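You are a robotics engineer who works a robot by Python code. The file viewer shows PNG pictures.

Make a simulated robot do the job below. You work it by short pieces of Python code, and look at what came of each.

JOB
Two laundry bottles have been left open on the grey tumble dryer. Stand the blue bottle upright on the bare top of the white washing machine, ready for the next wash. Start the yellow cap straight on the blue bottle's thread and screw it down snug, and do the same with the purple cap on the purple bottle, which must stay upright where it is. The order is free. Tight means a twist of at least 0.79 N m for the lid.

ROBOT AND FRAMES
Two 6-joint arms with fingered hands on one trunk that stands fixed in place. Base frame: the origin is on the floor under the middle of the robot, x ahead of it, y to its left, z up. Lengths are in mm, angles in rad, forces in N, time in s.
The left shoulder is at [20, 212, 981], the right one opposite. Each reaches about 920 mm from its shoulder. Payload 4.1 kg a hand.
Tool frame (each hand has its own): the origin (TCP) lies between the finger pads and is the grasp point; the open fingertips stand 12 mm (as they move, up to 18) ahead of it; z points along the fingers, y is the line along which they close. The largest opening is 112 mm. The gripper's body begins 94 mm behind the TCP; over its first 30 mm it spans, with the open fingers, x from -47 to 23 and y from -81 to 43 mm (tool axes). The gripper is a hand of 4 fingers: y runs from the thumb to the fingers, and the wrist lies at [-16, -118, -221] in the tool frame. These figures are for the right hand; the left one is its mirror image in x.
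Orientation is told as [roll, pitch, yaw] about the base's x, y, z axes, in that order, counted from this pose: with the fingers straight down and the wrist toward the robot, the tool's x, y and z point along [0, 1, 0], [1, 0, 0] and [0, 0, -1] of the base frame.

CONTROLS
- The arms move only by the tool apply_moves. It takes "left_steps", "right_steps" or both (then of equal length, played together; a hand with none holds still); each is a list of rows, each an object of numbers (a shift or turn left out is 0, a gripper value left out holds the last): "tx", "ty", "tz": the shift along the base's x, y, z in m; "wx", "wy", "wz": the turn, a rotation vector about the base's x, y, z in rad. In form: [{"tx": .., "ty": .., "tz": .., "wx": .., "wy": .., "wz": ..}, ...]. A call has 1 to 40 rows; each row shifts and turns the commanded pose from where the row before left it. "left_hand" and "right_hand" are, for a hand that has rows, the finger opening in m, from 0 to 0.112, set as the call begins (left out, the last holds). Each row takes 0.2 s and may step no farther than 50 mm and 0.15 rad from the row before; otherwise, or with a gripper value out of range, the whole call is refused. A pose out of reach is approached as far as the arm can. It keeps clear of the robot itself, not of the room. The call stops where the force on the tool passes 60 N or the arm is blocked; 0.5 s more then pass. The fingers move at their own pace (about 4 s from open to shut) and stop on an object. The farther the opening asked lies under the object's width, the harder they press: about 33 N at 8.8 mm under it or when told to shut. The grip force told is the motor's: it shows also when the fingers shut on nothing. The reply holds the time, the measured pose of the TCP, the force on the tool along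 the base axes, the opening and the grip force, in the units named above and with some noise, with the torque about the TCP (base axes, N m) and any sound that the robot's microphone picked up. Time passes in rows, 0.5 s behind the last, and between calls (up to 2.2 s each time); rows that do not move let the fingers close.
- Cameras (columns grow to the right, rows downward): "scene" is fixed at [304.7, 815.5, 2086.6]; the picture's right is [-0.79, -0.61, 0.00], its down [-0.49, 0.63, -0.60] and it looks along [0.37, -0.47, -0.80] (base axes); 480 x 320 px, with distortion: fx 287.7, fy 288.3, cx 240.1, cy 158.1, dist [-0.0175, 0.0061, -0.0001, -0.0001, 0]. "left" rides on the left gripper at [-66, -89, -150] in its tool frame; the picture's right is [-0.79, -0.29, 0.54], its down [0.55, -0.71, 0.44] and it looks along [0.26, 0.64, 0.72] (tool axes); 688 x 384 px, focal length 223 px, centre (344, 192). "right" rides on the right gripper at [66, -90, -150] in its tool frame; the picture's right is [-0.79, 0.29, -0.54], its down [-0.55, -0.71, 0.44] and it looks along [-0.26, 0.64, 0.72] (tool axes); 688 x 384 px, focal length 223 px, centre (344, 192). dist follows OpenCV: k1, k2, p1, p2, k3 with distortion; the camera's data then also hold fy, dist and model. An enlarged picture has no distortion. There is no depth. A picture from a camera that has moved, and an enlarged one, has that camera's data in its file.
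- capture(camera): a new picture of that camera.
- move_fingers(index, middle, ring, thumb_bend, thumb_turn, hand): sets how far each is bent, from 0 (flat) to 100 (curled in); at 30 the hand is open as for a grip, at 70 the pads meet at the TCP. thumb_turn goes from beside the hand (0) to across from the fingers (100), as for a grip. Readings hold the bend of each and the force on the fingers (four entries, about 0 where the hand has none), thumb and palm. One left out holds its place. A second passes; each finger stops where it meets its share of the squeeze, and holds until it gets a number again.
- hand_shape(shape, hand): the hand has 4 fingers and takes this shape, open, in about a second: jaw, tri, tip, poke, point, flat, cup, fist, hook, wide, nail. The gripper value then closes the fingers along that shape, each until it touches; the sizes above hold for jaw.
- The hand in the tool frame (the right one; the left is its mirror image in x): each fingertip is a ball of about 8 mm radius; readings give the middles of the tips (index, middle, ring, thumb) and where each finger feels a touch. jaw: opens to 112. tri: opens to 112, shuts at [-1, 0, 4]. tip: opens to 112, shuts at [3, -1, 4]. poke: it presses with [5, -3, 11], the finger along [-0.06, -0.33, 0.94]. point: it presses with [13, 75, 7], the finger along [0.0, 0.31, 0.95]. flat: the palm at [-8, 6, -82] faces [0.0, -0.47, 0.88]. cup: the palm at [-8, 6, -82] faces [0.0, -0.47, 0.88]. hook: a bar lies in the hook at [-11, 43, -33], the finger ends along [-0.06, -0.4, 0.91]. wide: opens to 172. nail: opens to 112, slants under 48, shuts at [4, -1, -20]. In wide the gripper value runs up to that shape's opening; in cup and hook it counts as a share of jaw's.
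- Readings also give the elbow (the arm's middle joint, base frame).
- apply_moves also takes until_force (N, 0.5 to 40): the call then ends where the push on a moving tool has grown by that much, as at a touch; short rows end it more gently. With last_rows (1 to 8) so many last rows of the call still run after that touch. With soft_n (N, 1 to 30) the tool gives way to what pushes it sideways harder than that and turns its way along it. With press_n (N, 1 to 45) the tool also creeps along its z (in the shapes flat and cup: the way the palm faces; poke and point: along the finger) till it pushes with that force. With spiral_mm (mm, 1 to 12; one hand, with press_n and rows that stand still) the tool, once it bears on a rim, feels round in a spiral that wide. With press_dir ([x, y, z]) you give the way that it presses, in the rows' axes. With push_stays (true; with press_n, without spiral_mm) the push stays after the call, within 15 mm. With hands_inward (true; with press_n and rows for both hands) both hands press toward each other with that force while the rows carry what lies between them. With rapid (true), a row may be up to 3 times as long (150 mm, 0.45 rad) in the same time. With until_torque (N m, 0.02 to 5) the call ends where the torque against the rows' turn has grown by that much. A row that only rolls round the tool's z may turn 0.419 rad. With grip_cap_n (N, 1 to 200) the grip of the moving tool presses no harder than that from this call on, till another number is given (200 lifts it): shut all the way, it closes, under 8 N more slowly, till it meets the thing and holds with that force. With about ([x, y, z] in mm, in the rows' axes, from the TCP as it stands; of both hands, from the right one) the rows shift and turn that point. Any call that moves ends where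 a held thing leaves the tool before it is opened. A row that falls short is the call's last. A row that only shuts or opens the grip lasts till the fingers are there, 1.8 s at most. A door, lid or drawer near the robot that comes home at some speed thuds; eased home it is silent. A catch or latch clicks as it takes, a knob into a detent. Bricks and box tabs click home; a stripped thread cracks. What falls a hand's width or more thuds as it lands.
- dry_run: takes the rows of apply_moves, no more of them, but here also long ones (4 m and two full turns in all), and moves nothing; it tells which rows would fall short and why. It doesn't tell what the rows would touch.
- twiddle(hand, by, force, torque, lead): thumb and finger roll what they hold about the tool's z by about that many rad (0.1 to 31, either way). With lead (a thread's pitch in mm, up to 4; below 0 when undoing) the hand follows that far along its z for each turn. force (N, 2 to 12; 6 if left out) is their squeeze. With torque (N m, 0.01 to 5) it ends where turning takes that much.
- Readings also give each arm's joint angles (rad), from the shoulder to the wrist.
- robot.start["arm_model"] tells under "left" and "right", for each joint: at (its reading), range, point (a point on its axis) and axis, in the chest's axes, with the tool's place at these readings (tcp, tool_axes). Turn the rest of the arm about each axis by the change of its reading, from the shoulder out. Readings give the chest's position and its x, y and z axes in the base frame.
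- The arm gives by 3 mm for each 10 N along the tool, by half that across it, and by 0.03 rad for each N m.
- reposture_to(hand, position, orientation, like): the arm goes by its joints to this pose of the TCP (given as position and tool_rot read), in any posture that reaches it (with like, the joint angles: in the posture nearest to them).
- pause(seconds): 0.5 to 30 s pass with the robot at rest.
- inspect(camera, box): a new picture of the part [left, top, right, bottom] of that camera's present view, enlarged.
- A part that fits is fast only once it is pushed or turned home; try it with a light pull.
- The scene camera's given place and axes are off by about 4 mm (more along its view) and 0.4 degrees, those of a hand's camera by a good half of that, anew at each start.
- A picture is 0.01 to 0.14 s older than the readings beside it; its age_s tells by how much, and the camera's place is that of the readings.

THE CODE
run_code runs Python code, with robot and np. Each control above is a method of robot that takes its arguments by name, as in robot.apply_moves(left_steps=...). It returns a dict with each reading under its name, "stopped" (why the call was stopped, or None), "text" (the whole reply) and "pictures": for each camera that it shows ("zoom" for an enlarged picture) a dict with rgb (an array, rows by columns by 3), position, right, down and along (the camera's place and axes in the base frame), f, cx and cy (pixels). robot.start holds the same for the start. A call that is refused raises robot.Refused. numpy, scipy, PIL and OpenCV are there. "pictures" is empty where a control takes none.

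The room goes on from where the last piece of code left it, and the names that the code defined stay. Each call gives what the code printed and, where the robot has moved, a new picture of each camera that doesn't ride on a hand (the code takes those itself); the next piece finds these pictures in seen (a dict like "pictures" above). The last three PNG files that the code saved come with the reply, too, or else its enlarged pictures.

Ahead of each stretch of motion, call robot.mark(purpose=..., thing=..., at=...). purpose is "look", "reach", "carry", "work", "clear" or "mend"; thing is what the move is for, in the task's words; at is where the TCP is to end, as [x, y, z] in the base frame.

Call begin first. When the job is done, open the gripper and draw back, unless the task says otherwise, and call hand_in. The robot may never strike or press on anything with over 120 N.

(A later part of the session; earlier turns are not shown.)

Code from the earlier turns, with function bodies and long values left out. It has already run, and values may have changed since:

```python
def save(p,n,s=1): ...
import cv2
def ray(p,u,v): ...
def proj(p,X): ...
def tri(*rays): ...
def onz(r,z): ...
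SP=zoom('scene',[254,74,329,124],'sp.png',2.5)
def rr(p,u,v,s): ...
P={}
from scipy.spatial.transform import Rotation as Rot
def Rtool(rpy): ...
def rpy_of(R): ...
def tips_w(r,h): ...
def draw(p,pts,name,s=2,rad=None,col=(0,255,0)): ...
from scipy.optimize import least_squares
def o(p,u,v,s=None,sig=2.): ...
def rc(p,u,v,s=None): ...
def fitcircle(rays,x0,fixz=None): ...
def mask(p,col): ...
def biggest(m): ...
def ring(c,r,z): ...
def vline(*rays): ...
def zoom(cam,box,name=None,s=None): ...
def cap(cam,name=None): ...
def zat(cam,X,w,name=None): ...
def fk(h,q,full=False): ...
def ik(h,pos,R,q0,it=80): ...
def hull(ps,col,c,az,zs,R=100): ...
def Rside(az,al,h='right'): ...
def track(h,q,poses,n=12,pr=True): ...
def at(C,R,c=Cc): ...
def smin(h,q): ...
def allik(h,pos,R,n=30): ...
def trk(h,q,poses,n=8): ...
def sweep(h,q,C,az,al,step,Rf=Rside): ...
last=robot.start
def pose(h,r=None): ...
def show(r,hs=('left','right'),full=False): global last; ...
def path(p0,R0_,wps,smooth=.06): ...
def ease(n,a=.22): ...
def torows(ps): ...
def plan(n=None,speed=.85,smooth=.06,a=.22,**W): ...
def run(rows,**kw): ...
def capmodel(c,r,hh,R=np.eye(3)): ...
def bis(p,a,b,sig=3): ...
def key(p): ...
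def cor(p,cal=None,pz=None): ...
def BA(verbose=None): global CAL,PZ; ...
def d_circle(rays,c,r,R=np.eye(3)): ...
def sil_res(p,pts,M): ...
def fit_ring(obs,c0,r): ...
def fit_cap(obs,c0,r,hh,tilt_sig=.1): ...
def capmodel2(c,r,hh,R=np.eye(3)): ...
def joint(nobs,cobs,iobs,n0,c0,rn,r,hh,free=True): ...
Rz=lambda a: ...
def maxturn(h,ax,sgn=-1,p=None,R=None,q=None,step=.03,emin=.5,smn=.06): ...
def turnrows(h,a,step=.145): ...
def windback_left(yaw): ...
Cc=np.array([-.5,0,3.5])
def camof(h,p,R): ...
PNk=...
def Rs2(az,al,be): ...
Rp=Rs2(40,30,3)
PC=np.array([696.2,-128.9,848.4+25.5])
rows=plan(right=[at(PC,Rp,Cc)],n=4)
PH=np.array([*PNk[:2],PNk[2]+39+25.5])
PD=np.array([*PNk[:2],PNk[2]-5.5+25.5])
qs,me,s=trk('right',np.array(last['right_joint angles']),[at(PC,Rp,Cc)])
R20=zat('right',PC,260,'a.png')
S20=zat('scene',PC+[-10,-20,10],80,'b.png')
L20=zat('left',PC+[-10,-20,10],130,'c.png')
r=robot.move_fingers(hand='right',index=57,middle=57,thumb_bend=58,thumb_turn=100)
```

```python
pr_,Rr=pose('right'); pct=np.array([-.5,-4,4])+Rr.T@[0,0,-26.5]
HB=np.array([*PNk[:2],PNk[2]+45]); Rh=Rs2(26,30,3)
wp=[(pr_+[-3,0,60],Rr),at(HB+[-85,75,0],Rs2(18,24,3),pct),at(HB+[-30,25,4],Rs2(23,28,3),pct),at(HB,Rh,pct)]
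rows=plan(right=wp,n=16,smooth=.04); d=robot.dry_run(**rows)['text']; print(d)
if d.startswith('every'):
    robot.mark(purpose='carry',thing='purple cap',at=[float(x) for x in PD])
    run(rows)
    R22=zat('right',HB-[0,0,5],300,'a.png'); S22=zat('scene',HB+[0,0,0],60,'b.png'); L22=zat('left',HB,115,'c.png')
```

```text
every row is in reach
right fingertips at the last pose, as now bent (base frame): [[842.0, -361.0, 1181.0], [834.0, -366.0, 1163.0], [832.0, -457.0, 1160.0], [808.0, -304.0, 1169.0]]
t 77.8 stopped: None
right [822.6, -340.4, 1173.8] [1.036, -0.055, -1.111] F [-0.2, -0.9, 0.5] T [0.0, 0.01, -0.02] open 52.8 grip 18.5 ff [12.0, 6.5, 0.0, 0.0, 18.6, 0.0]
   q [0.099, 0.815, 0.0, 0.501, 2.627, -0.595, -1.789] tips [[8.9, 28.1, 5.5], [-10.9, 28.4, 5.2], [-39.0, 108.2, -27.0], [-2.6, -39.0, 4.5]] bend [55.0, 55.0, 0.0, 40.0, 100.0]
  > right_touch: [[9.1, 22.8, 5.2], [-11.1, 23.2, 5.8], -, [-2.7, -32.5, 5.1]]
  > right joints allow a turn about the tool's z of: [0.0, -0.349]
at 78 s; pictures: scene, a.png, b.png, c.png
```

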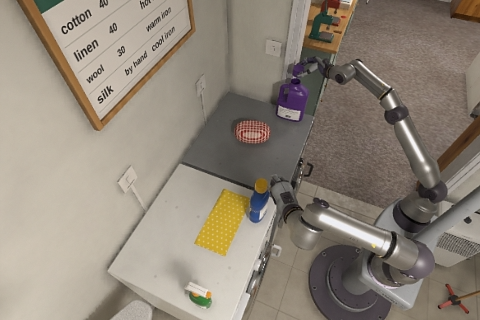

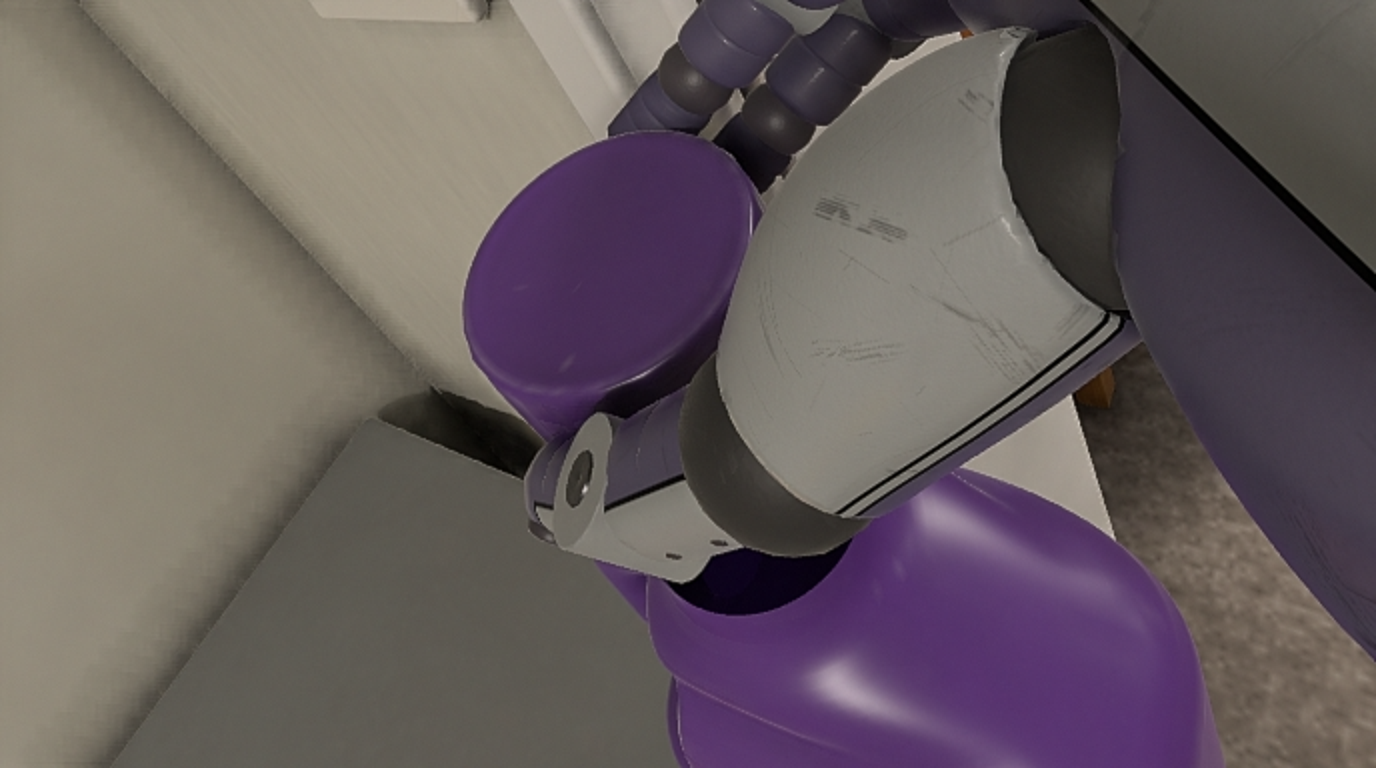

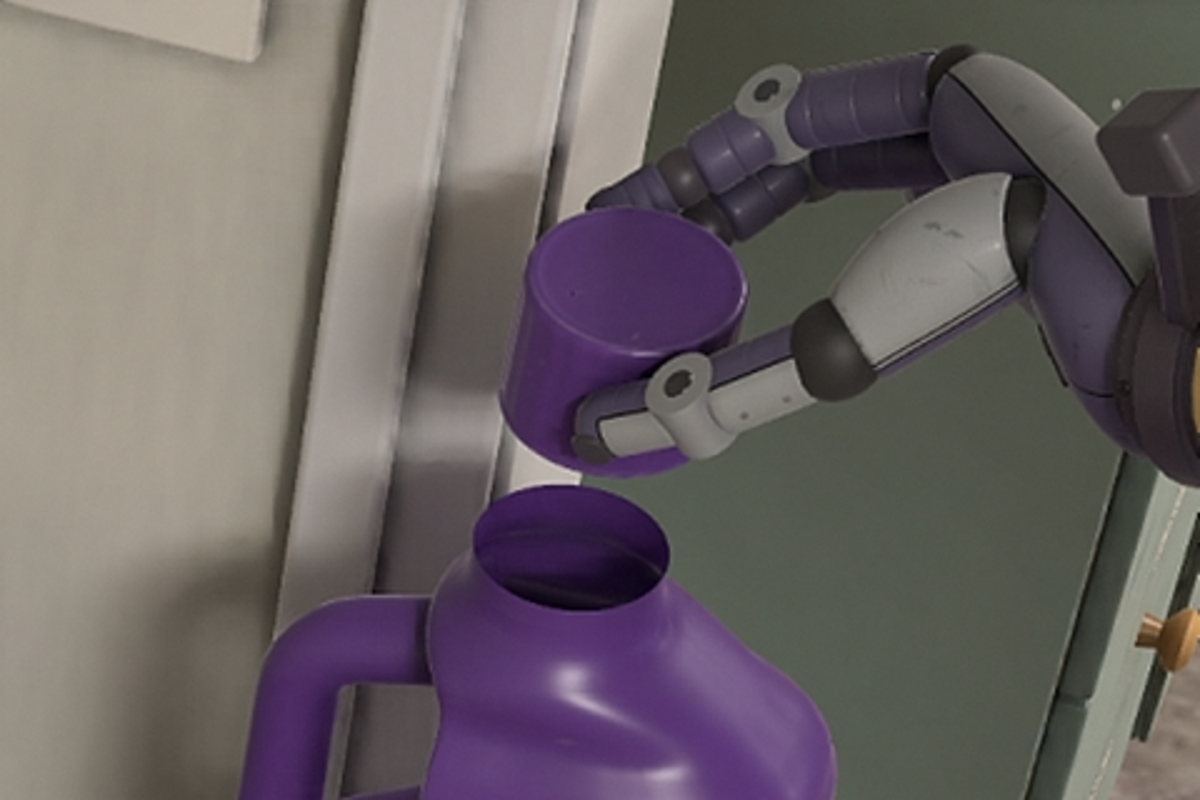

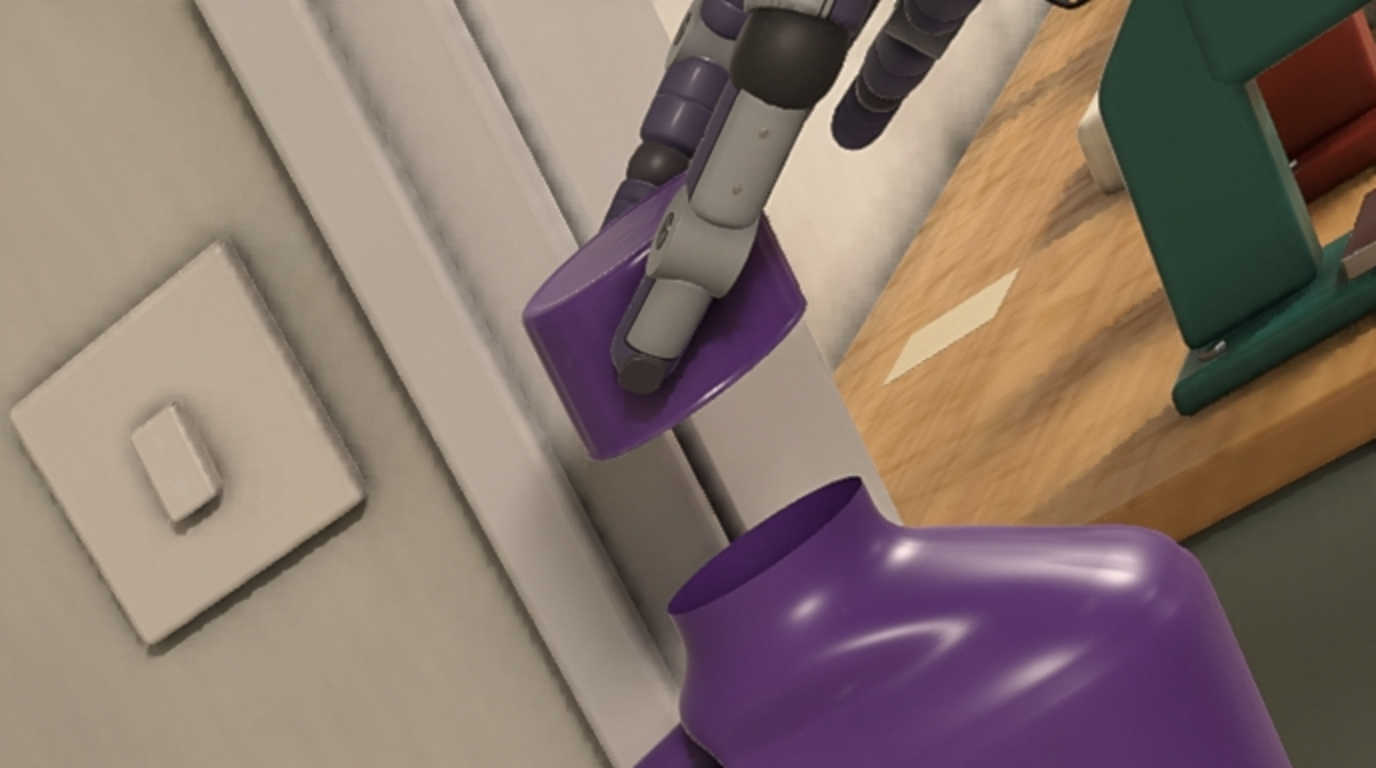

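```python
def capmodel2(c,r,hh,R=np.eye(3)):
    z=[0,0,0]; return np.array(c)+np.r_[ring(z,r-.5,0),ring(z,r,1),ring(z,r-.5,hh-3),ring(z,r-1.,hh-1),ring(z,r-2.5,hh)]@R.T
xt=joint([],[(R20,[(486,415),(520,325),(600,248),(720,209),(790,235),(828,290),(510,478),(620,611)]),(S20,[(545,354),(632,420),(461,472),(510,533),(490,375),(605,375)]),(L20,[(499,472),(670,364),(560,400),(625,618),(560,600),(765,452),(730,380)])],[],[0,0,0],[696,-129,848],26,28.3,41)
x22=joint([(S22,[(473,538),(670,556),(562,485),(580,611),(500,500),(643,512)]),(L22,[(668,609),(861,478),(755,526),(775,563)]),(R22,[(748,616),(690,603),(810,591),(845,552)])],
 [(R22,[(463,308),(493,228),(560,165),(660,130),(725,152),(762,208),(482,366),(540,436)]),(S22,[(628,207),(748,290),(501,400),(625,477),(545,459),(550,230),(715,235),(524,270)]),(L22,[(523,318),(600,460),(807,302),(700,408),(755,362),(590,241),(670,182),(768,216),(555,395)])],[],PNk[:3],HB,26,xt[8],xt[9])
pr_,Rr=pose('right'); print(Rr.T@(x22[3:6]-pr_),pct)
Rc=Rot.from_rotvec([x22[6],x22[7],0]).as_matrix()
for p,n,i in ((S22,'a.png',0),(L22,'b.png',1),(R22,'c.png',2)):
    draw(cor(p),np.r_[capmodel2(x22[3:6],x22[8],x22[9],Rc)[np.r_[120:240,360:480]],ring(x22,26,x22[2])]+x22[11+3*i:14+3*i],n,2.5 if i==0 else 2)
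```

```text
neck [ 0. -0. -0.] cap [ 696.  -128.4  848. ] tilt [ 0.3 -0. ] r,h,ri [28.5 40.3 26. ] off [-0.3  1.3 -0.3 -0.2 -0.6  0.3  0.6  0.6 -0.1] rms 0.23
neck [ 823.9 -333.7 1100.7] cap [ 822.2 -337.2 1145.5] tilt [-1.1 -1.3] r,h,ri [28.8 40.5 26.2] off [-0.3 -0.4  0.4 -0.1 -0.4  0.1  0.4  1.3 -0.7] rms 0.22
[-23.64608119  -4.60579037  15.27019958] [-23.49007328  -5.48322448  17.09605192]
at 78 s; pictures: a.png, b.png, c.png
```

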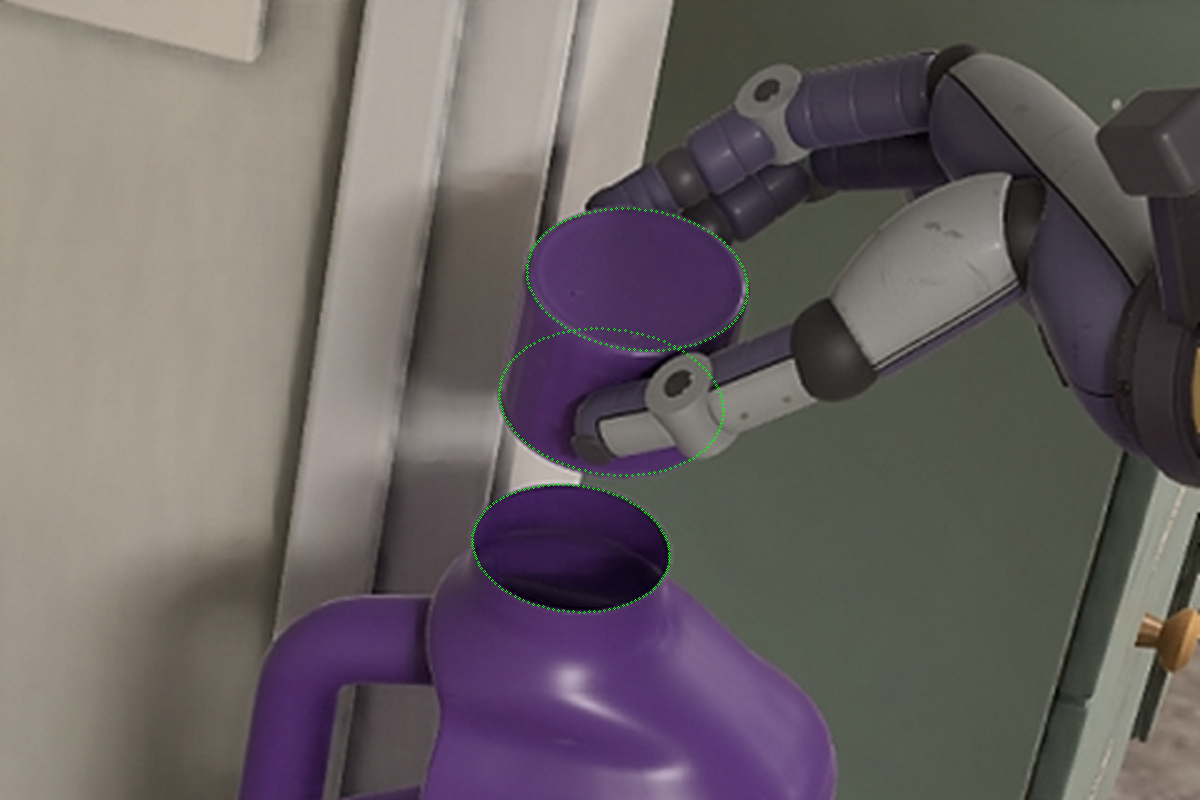

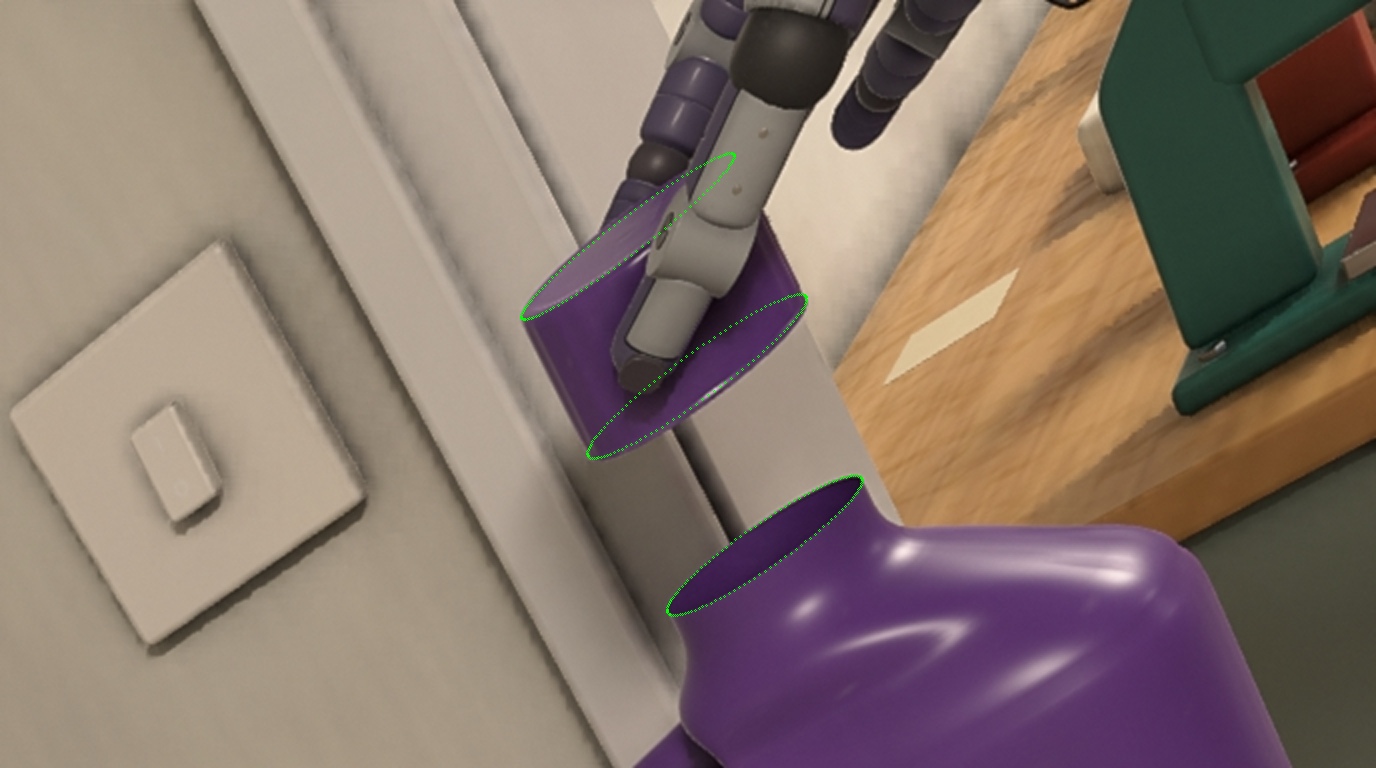

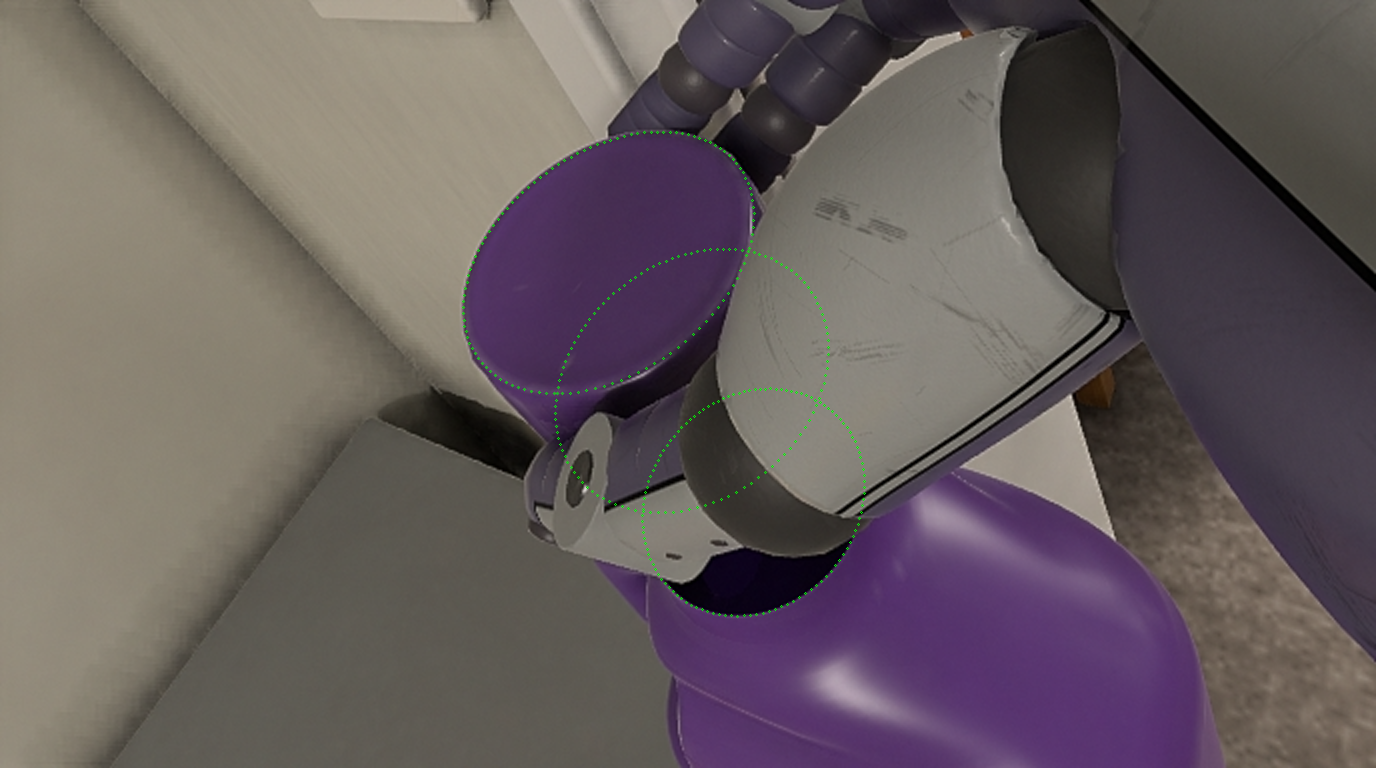

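```python
pct=Rr.T@(x22[3:6]-pr_); PA=np.array([x22[0],x22[1],1120.])
rows=plan(right=[at([PA[0],PA[1],1138.5],Rc.T@Rr,pct)],n=2,a=0); rows['right_steps']+=[dict(tz=-.0035)]*15
d=robot.dry_run(**rows)['text']; print(d)
if d.startswith('every'):
    run(rows,until_force=4.5)
    pr_,Rr=pose('right'); print('cap bottom',pr_+Rr@pct)
    R23=zat('right',PA,300,'a.png'); S23=zat('scene',PA,60,'b.png'); L23=zat('left',PA,115,'c.png')
```

```text
every row is in reach
right fingertips at the last pose, as now bent (base frame): [[845.0, -358.0, 1120.0], [836.0, -364.0, 1103.0], [834.0, -453.0, 1098.0], [810.0, -301.0, 1108.0]]
t 81.6 stopped: stopped in row 16 (right hand): the force on the tool changed by as much as was asked; the commanded pose now lies on the row's line, as far along as the tool got
right [824.0, -337.8, 1126.3] [1.034, -0.023, -1.113] F [-0.2, -2.4, 0.4] T [0.08, 0.1, 0.05] open 53.1 grip 19.4 ff [12.9, 6.4, 0.0, 0.0, 18.3, 0.0]
   q [0.12, 0.794, 0.0, 0.681, 2.545, -0.473, -1.662] tips [[8.9, 28.8, 4.6], [-10.9, 28.4, 5.2], [-39.0, 108.2, -27.0], [-2.8, -38.4, 5.4]] bend [55.0, 55.0, 0.0, 40.0, 100.0]
  > right_touch: [[9.0, 23.9, 5.0], [-10.5, 23.2, 4.5], -, [-1.1, -33.3, 4.5]]
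  > right joints allow a turn about the tool's z of: [0.175, -0.349]
  > stopped in row 16 (right hand): the force on the tool changed by as much as was asked; the commanded pose now lies on the row's line, as far along as the tool got
cap bottom [ 823.17494696 -333.79454734 1098.07226378]
at 82 s; pictures: scene, a.png, b.png, c.png
```

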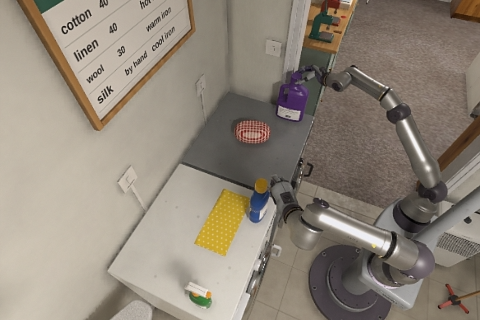

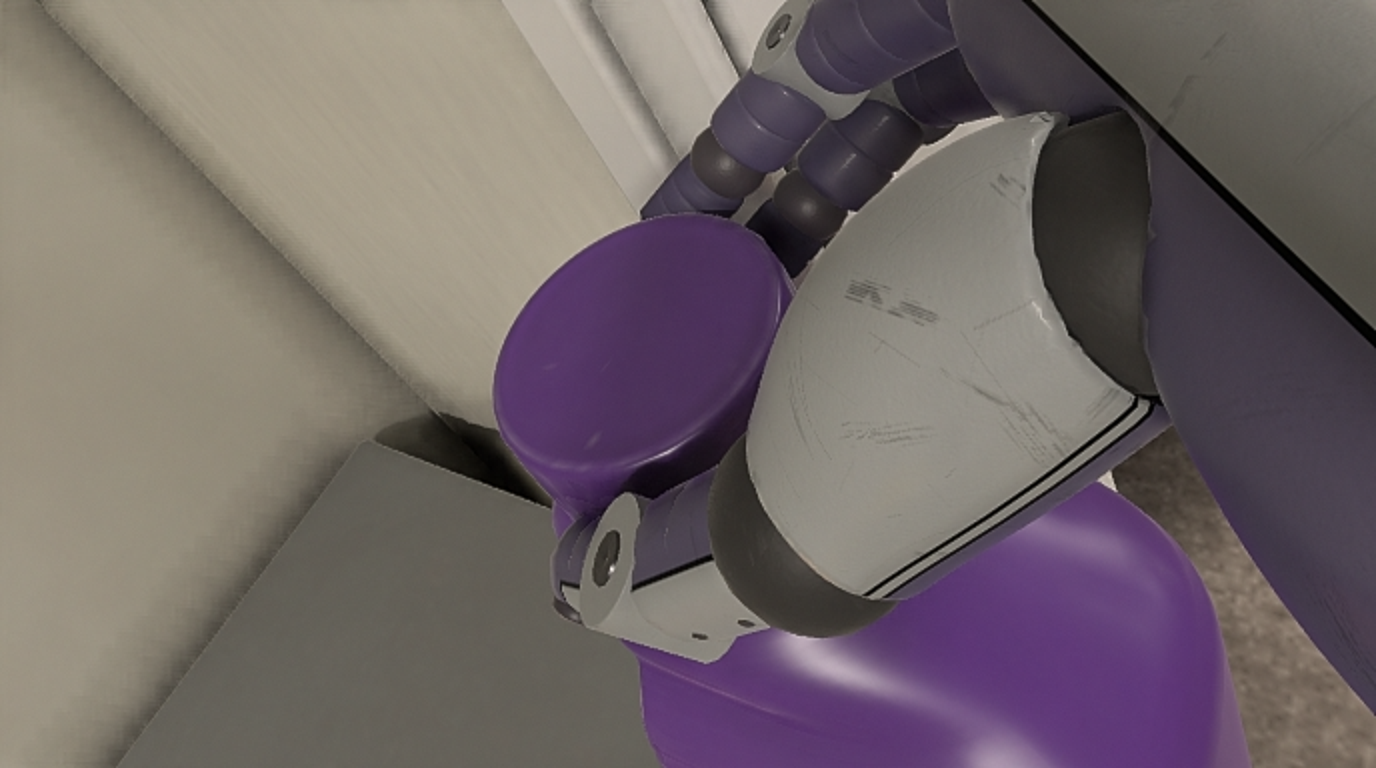

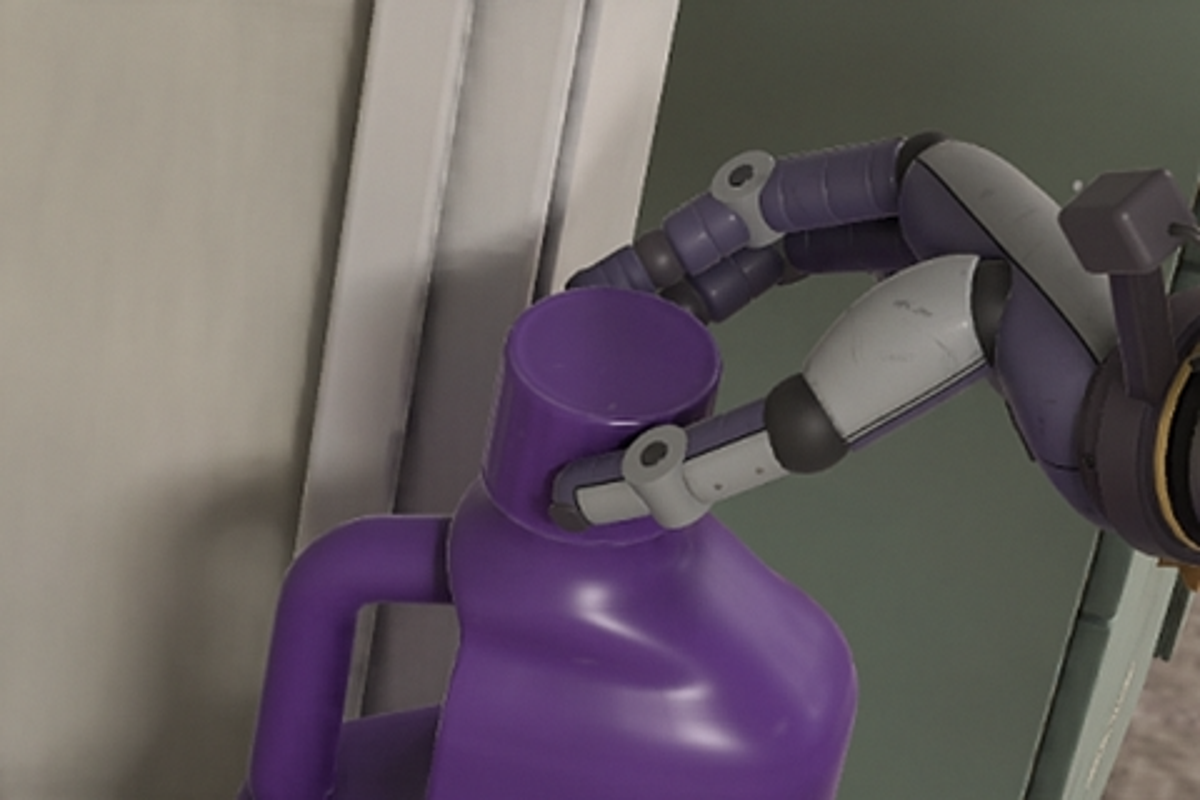

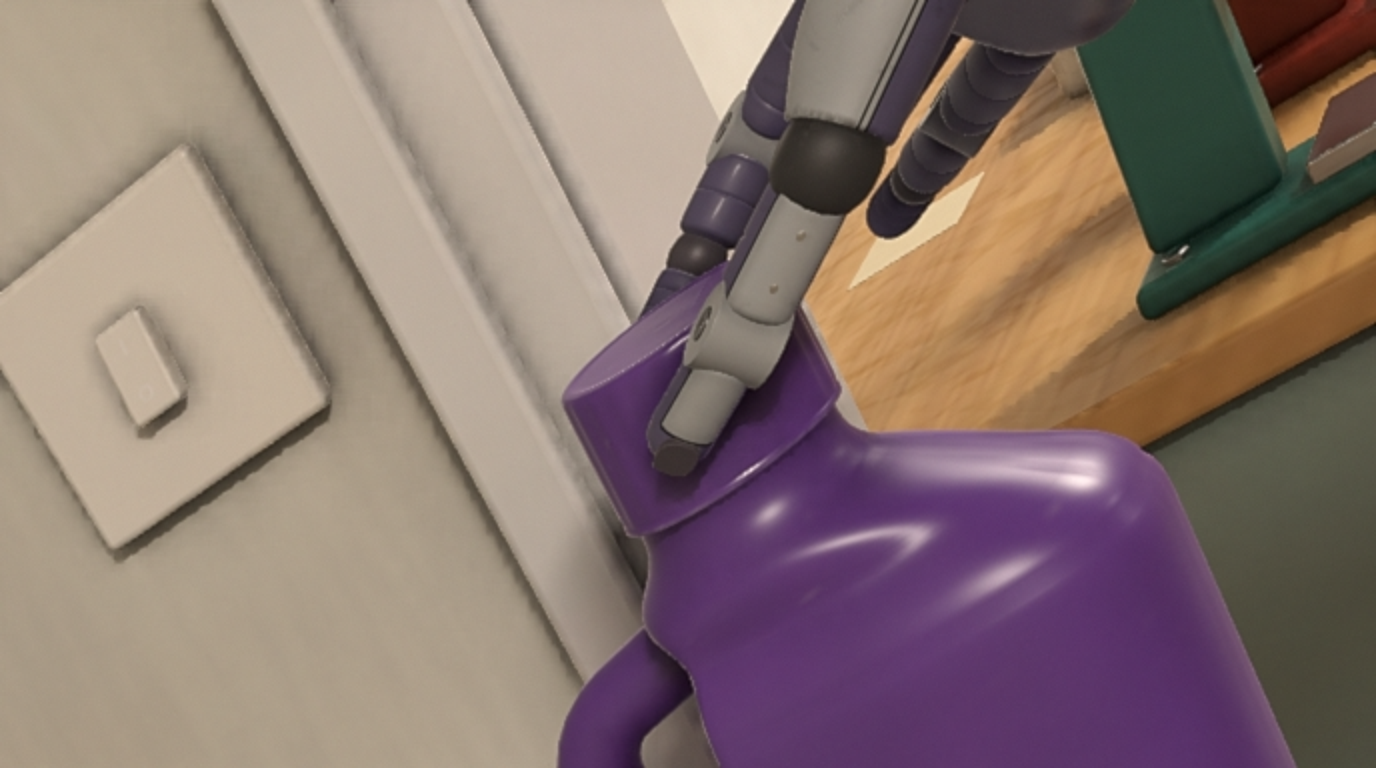

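```python
PA=np.array([823.4,-334.2,1122.])
a,q=maxturn('right',PA,smn=.09,step=.015); print(a,q.round(2))
ab=[float(x) for x in PA-pose('right')[0]]; rows=turnrows('right',a,.08)
d=robot.dry_run(**rows,about=ab)['text']; print(d)
if d.startswith('every'):
    robot.mark(purpose='work',thing='purple cap',at=[823,-336,1123])
    run(rows,about=ab,press_n=5,press_dir=[0,0,-1],until_torque=.4)
    pr_,Rr=pose('right'); print('cap bottom',pr_+Rr@pct)
    R24=zat('right',PA,300,'a.png'); S24=zat('scene',PA,60,'b.png'); L24=zat('left',PA,115,'c.png')
```

```text
-0.4650000000000003 [-0.09  1.01  0.    0.28  1.97 -1.   -1.09]
every row is in reach
right fingertips at the last pose, as now bent (base frame): [[832.0, -366.0, 1131.0], [821.0, -366.0, 1114.0], [779.0, -445.0, 1109.0], [826.0, -298.0, 1120.0]]
t 83.4 stopped: None
right [821.8, -337.0, 1125.2] [1.033, -0.024, -1.573] F [-3.5, -0.1, 5.1] T [0.15, 0.02, 0.04] open 52.9 grip 18.6 ff [12.5, 6.1, 0.1, 0.1, 18.9, 0.1]
   q [-0.089, 1.004, 0.0, 0.284, 1.974, -0.99, -1.089] tips [[8.9, 28.8, 4.6], [-10.9, 28.4, 5.2], [-39.0, 108.2, -27.0], [-2.8, -38.4, 5.4]] bend [55.0, 55.0, 0.0, 40.0, 100.0]
  > right_touch: [[9.0, 24.0, 4.7], [-10.5, 23.0, 5.2], -, [-2.0, -33.4, 5.3]]
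  > right joints allow a turn about the tool's z of: [0.0, -2.443]
cap bottom [ 822.81073033 -333.07281545 1096.96730439]
at 83 s; pictures: scene, a.png, b.png, c.png
```

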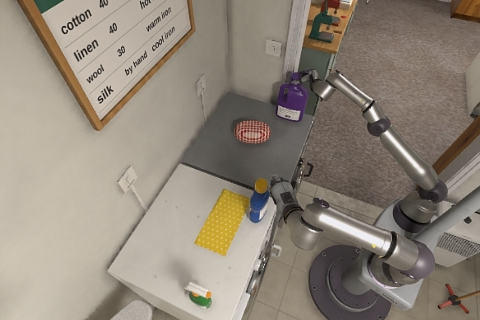

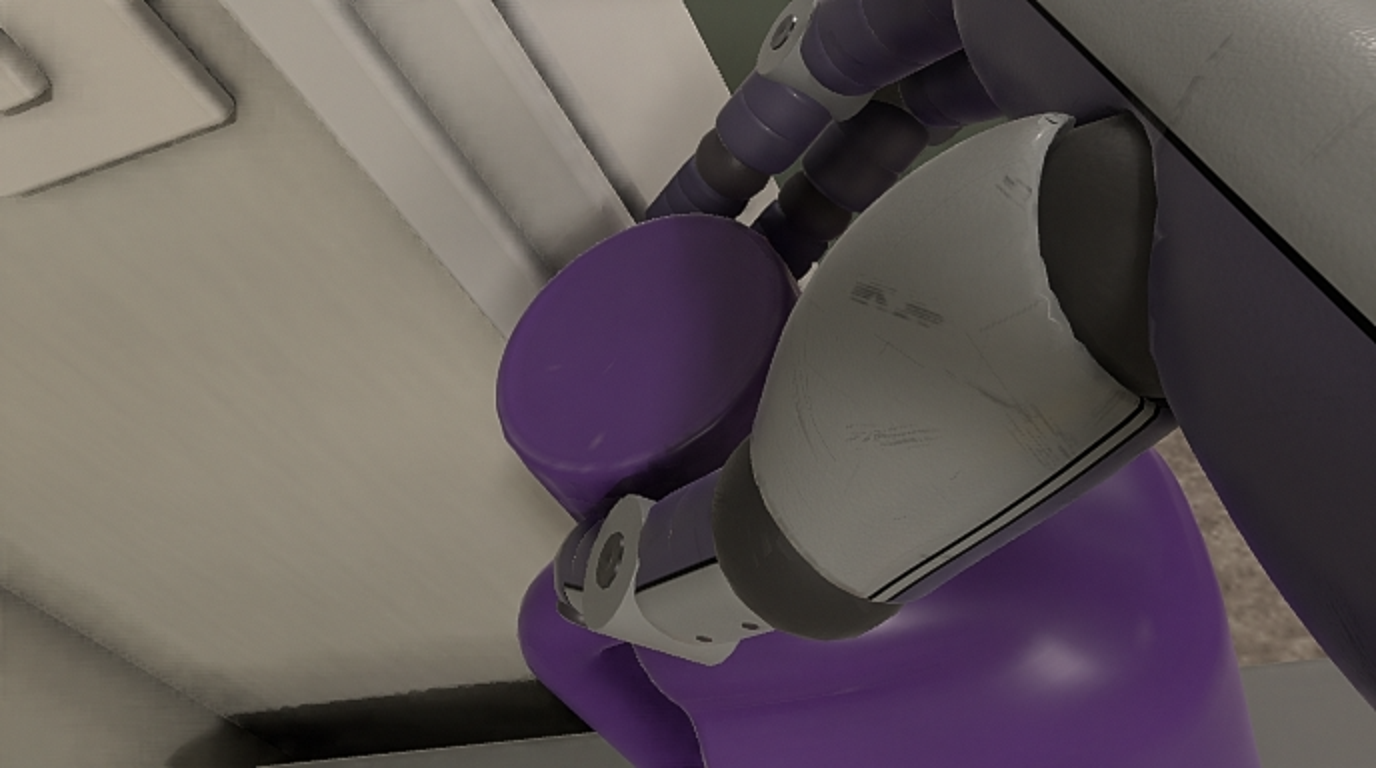

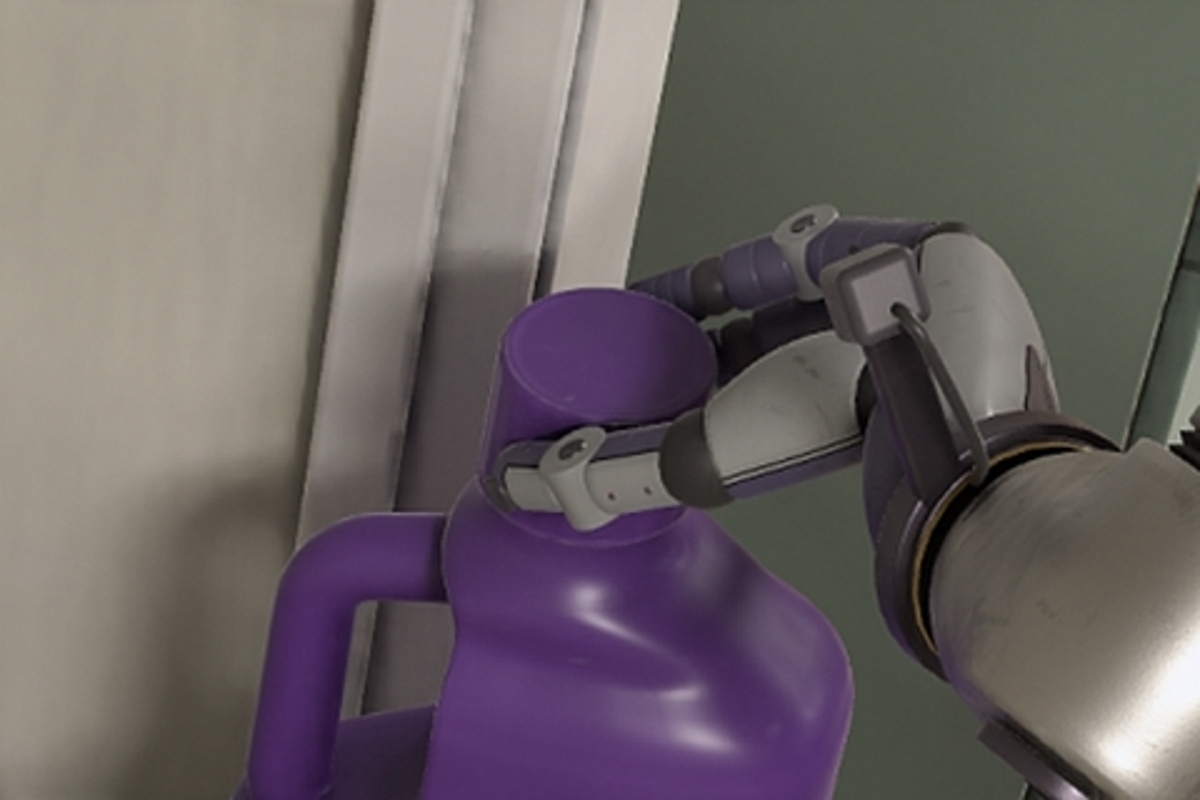

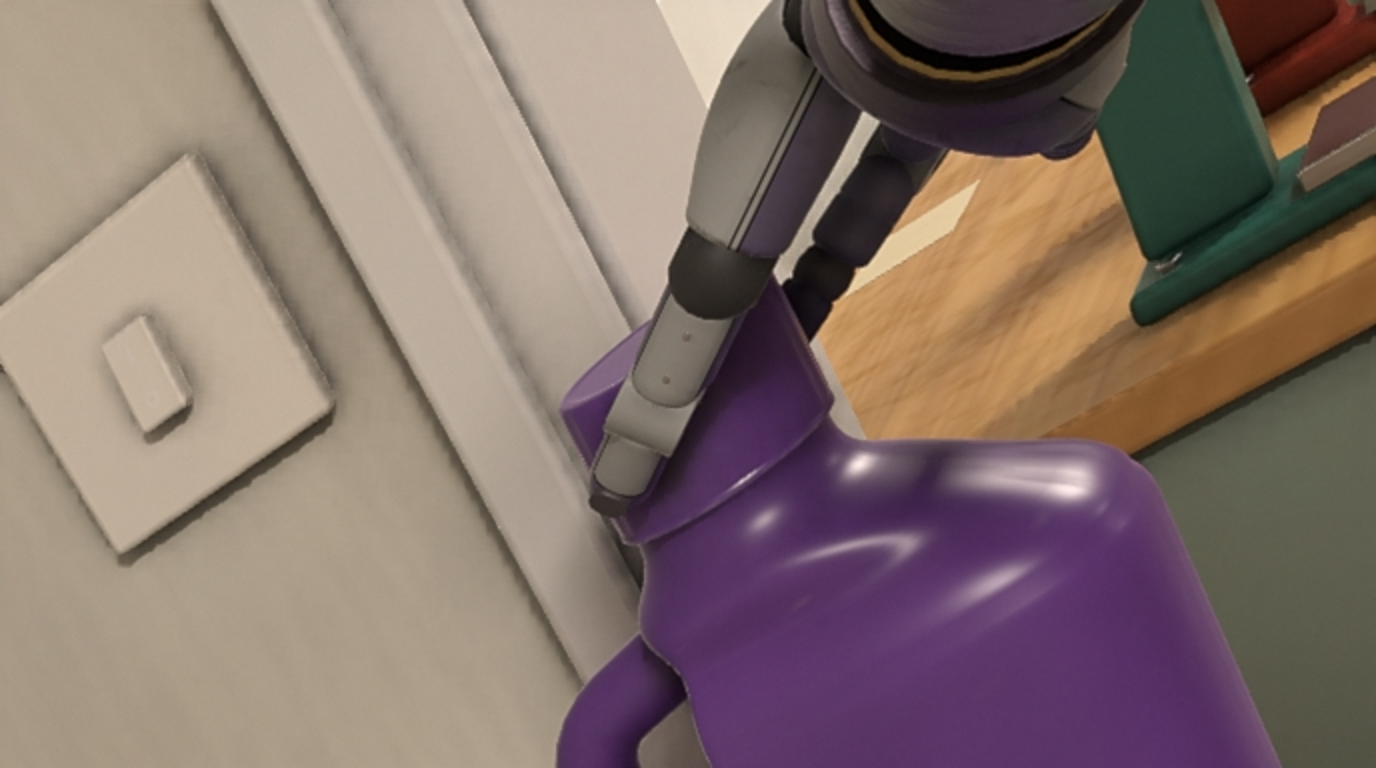

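```python
r=robot.move_fingers(hand='right',index=43,middle=43,ring=34,thumb_bend=42); show(r,['right'])
PA=np.array([823.7,-334.2,1119.5]); Cg=np.array([-.5,-1,4.])
wp=[at(PA+[0,0,2],Rside(8,14),Cg),at(PA,Rside(22,2),Cg),at(PA,Rside(40,-2),Cg),at(PA,Rside(61,-2),Cg)]
f,L=path(*pose('right'),wp,.05); q=np.array(last['right_joint angles'])
for u in np.linspace(0,1,13):
    p,R=f(u); q,e=ik('right',p,R,q); T=p+np.array(last['right_fingertips'])@R.T-PA
    print(q.round(2),'%.3f %.2f'%(e,smin('right',q)),np.hypot(T[:,0],T[:,1]).round(),(T[:,2]+PA[2]).round())
S25=zoom('scene',[254,74,329,124],'a.png')
```

```text
t 84.6 stopped: None
right [823.1, -337.5, 1122.3] [1.028, -0.027, -1.574] F [0.2, 0.1, -0.1] T [-0.03, 0.01, 0.01] open 79.3 grip 0.0 ff [0.1, 0.0, 0.1, 0.0, 0.1, 0.2]
   q [-0.089, 1.009, 0.0, 0.279, 1.969, -0.991, -1.089] tips [[10.9, 45.0, 5.5], [-10.9, 46.3, 3.8], [-33.9, 66.8, -0.1], [-0.2, -47.4, 4.1]] bend [43.0, 43.0, 28.0, 40.0, 99.0]
  > left_mean force: [-0.3, 0.05, -0.25]
  > right_mean force: [-0.62, 0.26, 1.07]
[-0.09  1.01  0.    0.28  1.97 -0.99 -1.09] 0.000 -0.11 [49. 50. 73. 44.] [1130. 1112. 1095. 1119.]
[-0.08  0.89  0.    0.58  1.83 -0.82 -0.82] 0.000 -0.21 [48. 49. 72. 45.] [1131. 1112. 1093. 1120.]
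[-0.07  0.83  0.    0.76  1.66 -0.7  -0.57] 0.000 -0.23 [47. 48. 70. 46.] [1131. 1111. 1091. 1121.]
[-0.05  0.79  0.    0.88  1.47 -0.6  -0.32] 0.000 -0.22 [46. 48. 69. 46.] [1132. 1111. 1090. 1122.]
[-0.04  0.77  0.    0.97  1.25 -0.51 -0.05] 0.000 -0.20 [46. 47. 68. 46.] [1131. 1110. 1088. 1121.]
[-0.02  0.76  0.    1.05  0.95 -0.45  0.28] 0.000 -0.18 [46. 47. 68. 46.] [1131. 1110. 1087. 1121.]
[ 0.    0.76  0.    1.13  0.6  -0.43  0.65] 0.000 -0.19 [46. 47. 68. 46.] [1131. 1109. 1086. 1120.]
[ 0.03  0.76  0.    1.19  0.24 -0.43  1.  ] 0.000 -0.23 [46. 47. 68. 46.] [1131. 1109. 1086. 1120.]
[ 0.08  0.77  0.    1.23 -0.14 -0.45  1.36] 0.000 -0.28 [46. 47. 68. 46.] [1131. 1109. 1086. 1120.]
[ 0.14  0.79  0.    1.23 -0.49 -0.5   1.67] 0.000 -0.30 [46. 47. 68. 46.] [1131. 1109. 1086. 1120.]
[ 0.2   0.82  0.    1.19 -0.82 -0.55  1.97] 0.000 -0.27 [46. 47. 68. 46.] [1131. 1109. 1086. 1120.]
[ 0.26  0.88  0.    1.07 -1.14 -0.63  2.26] 0.000 -0.22 [46. 47. 68. 46.] [1131. 1109. 1086. 1120.]
[ 0.32  0.99  0.    0.85 -1.45 -0.73  2.58] 0.000 -0.15 [46. 47. 68. 46.] [1131. 1109. 1086. 1120.]
at 85 s; pictures: scene, a.png
```

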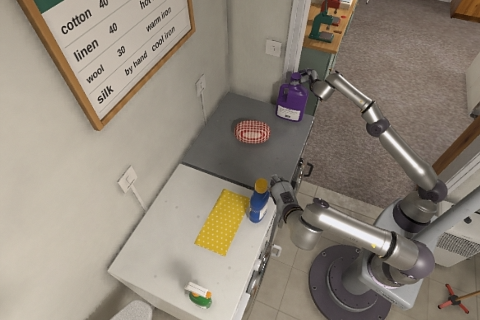

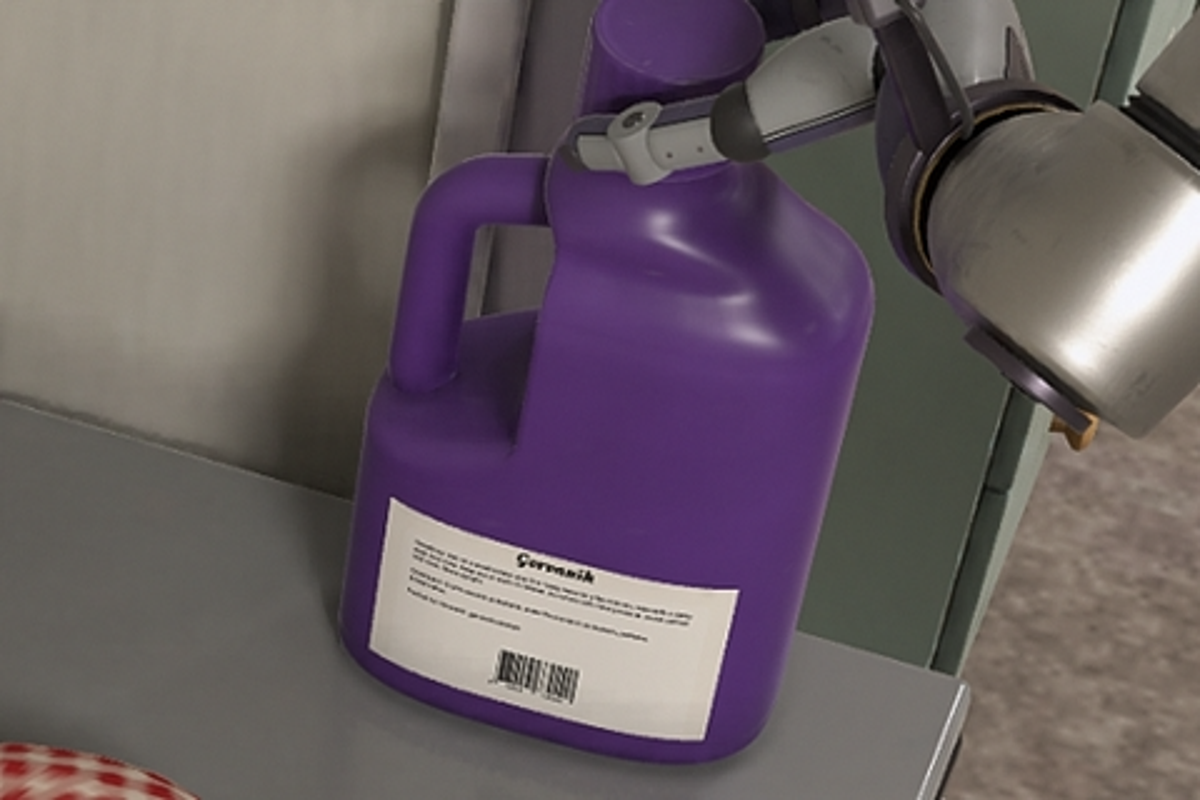

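```python
LAB=['plabelTL','plabelTR','plabelBR','plabelBL']; LAB0=[(397,501),(746,588),(712,739),(374,650)]
g0=cv2.cvtColor(SP['rgb'],cv2.COLOR_RGB2GRAY).astype(np.float32)
def bottle(name=None):
    p=zoom('scene',[254,74,329,124],name); g=cv2.cvtColor(p['rgb'],cv2.COLOR_RGB2GRAY).astype(np.float32); A=[];B=[]
    up=lambda a:cv2.resize(a,None,fx=5,fy=5,interpolation=cv2.INTER_CUBIC); G0,G=up(g0),up(g)
    for n,(u,v) in zip(LAB+['pbarTR'],LAB0+[(586,670)]):
        U,V=2*u,2*v; w=45; m=min(150,1599-V-w)
        res=cv2.matchTemplate(G[V-w-m:V+w+m,U-w-150:U+w+150],G0[V-w:V+w,U-w:U+w],cv2.TM_CCOEFF_NORMED); _,sc,_,(i,j)=cv2.minMaxLoc(res)
        if sc>.88: A.append(onz(rc(SP,u,v),P[n][2])[:2]); B.append(onz(rc(p,u+(i-150)/2,v+(j-m)/2),P[n][2])[:2])
    A,B=np.array(A),np.array(B); c=np.array([823.9,-334.0])
    s=least_squares(lambda x:((A-c)@Rz(x[2])[:2,:2].T+c+x[:2]-B).ravel(),[0,0,0])
    print('bottle shift',s.x[:2].round(1),'turn deg %.1f'%np.degrees(s.x[2]),'n',len(A),'res %.2f'%s.fun.std()); return c+s.x[:2],s.x[2]
c,_=bottle(); PA=np.array([*c,1119.5])
wp=[at(PA+[0,0,2],Rside(8,14),Cg),at(PA,Rside(22,2),Cg),at(PA,Rside(40,-2),Cg),at(PA,Rside(61,-2),Cg)]
rows=plan(right=wp,n=13,smooth=.05,a=.12); d=robot.dry_run(**rows)['text']; print(d)
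if d.startswith('every'):
    run(rows); bottle()
    R26=zat('right',PA,300,'a.png'); S26=zat('scene',PA,60,'b.png'); L26=zat('left',PA,115,'c.png')
```

```text
bottle shift [1.5 0.5] turn deg -1.0 n 5 res 0.28
every row is in reach
right fingertips at the last pose, as now bent (base frame): [[866.0, -355.0, 1130.0], [867.0, -355.0, 1109.0], [883.0, -368.0, 1086.0], [784.0, -310.0, 1120.0]]
t 87.7 stopped: None
right [823.1, -336.9, 1119.5] [1.605, 0.003, -0.505] F [-0.3, -0.5, -0.8] T [0.02, -0.02, 0.0] open 78.8 grip 0.1 ff [0.1, 0.0, 0.1, 0.0, 0.1, 0.1]
   q [0.323, 0.997, 0.0, 0.826, -1.463, -0.73, 2.597] tips [[10.9, 45.0, 5.5], [-10.9, 46.3, 3.8], [-32.9, 58.7, -0.2], [-0.2, -47.4, 4.1]] bend [43.0, 43.0, 34.0, 40.0, 99.0]
  > right joints allow a turn about the tool's z of: [0.175, -0.349]
bottle shift [1.5 0.5] turn deg -1.0 n 5 res 0.28
at 88 s; pictures: scene, a.png, b.png, c.png
```

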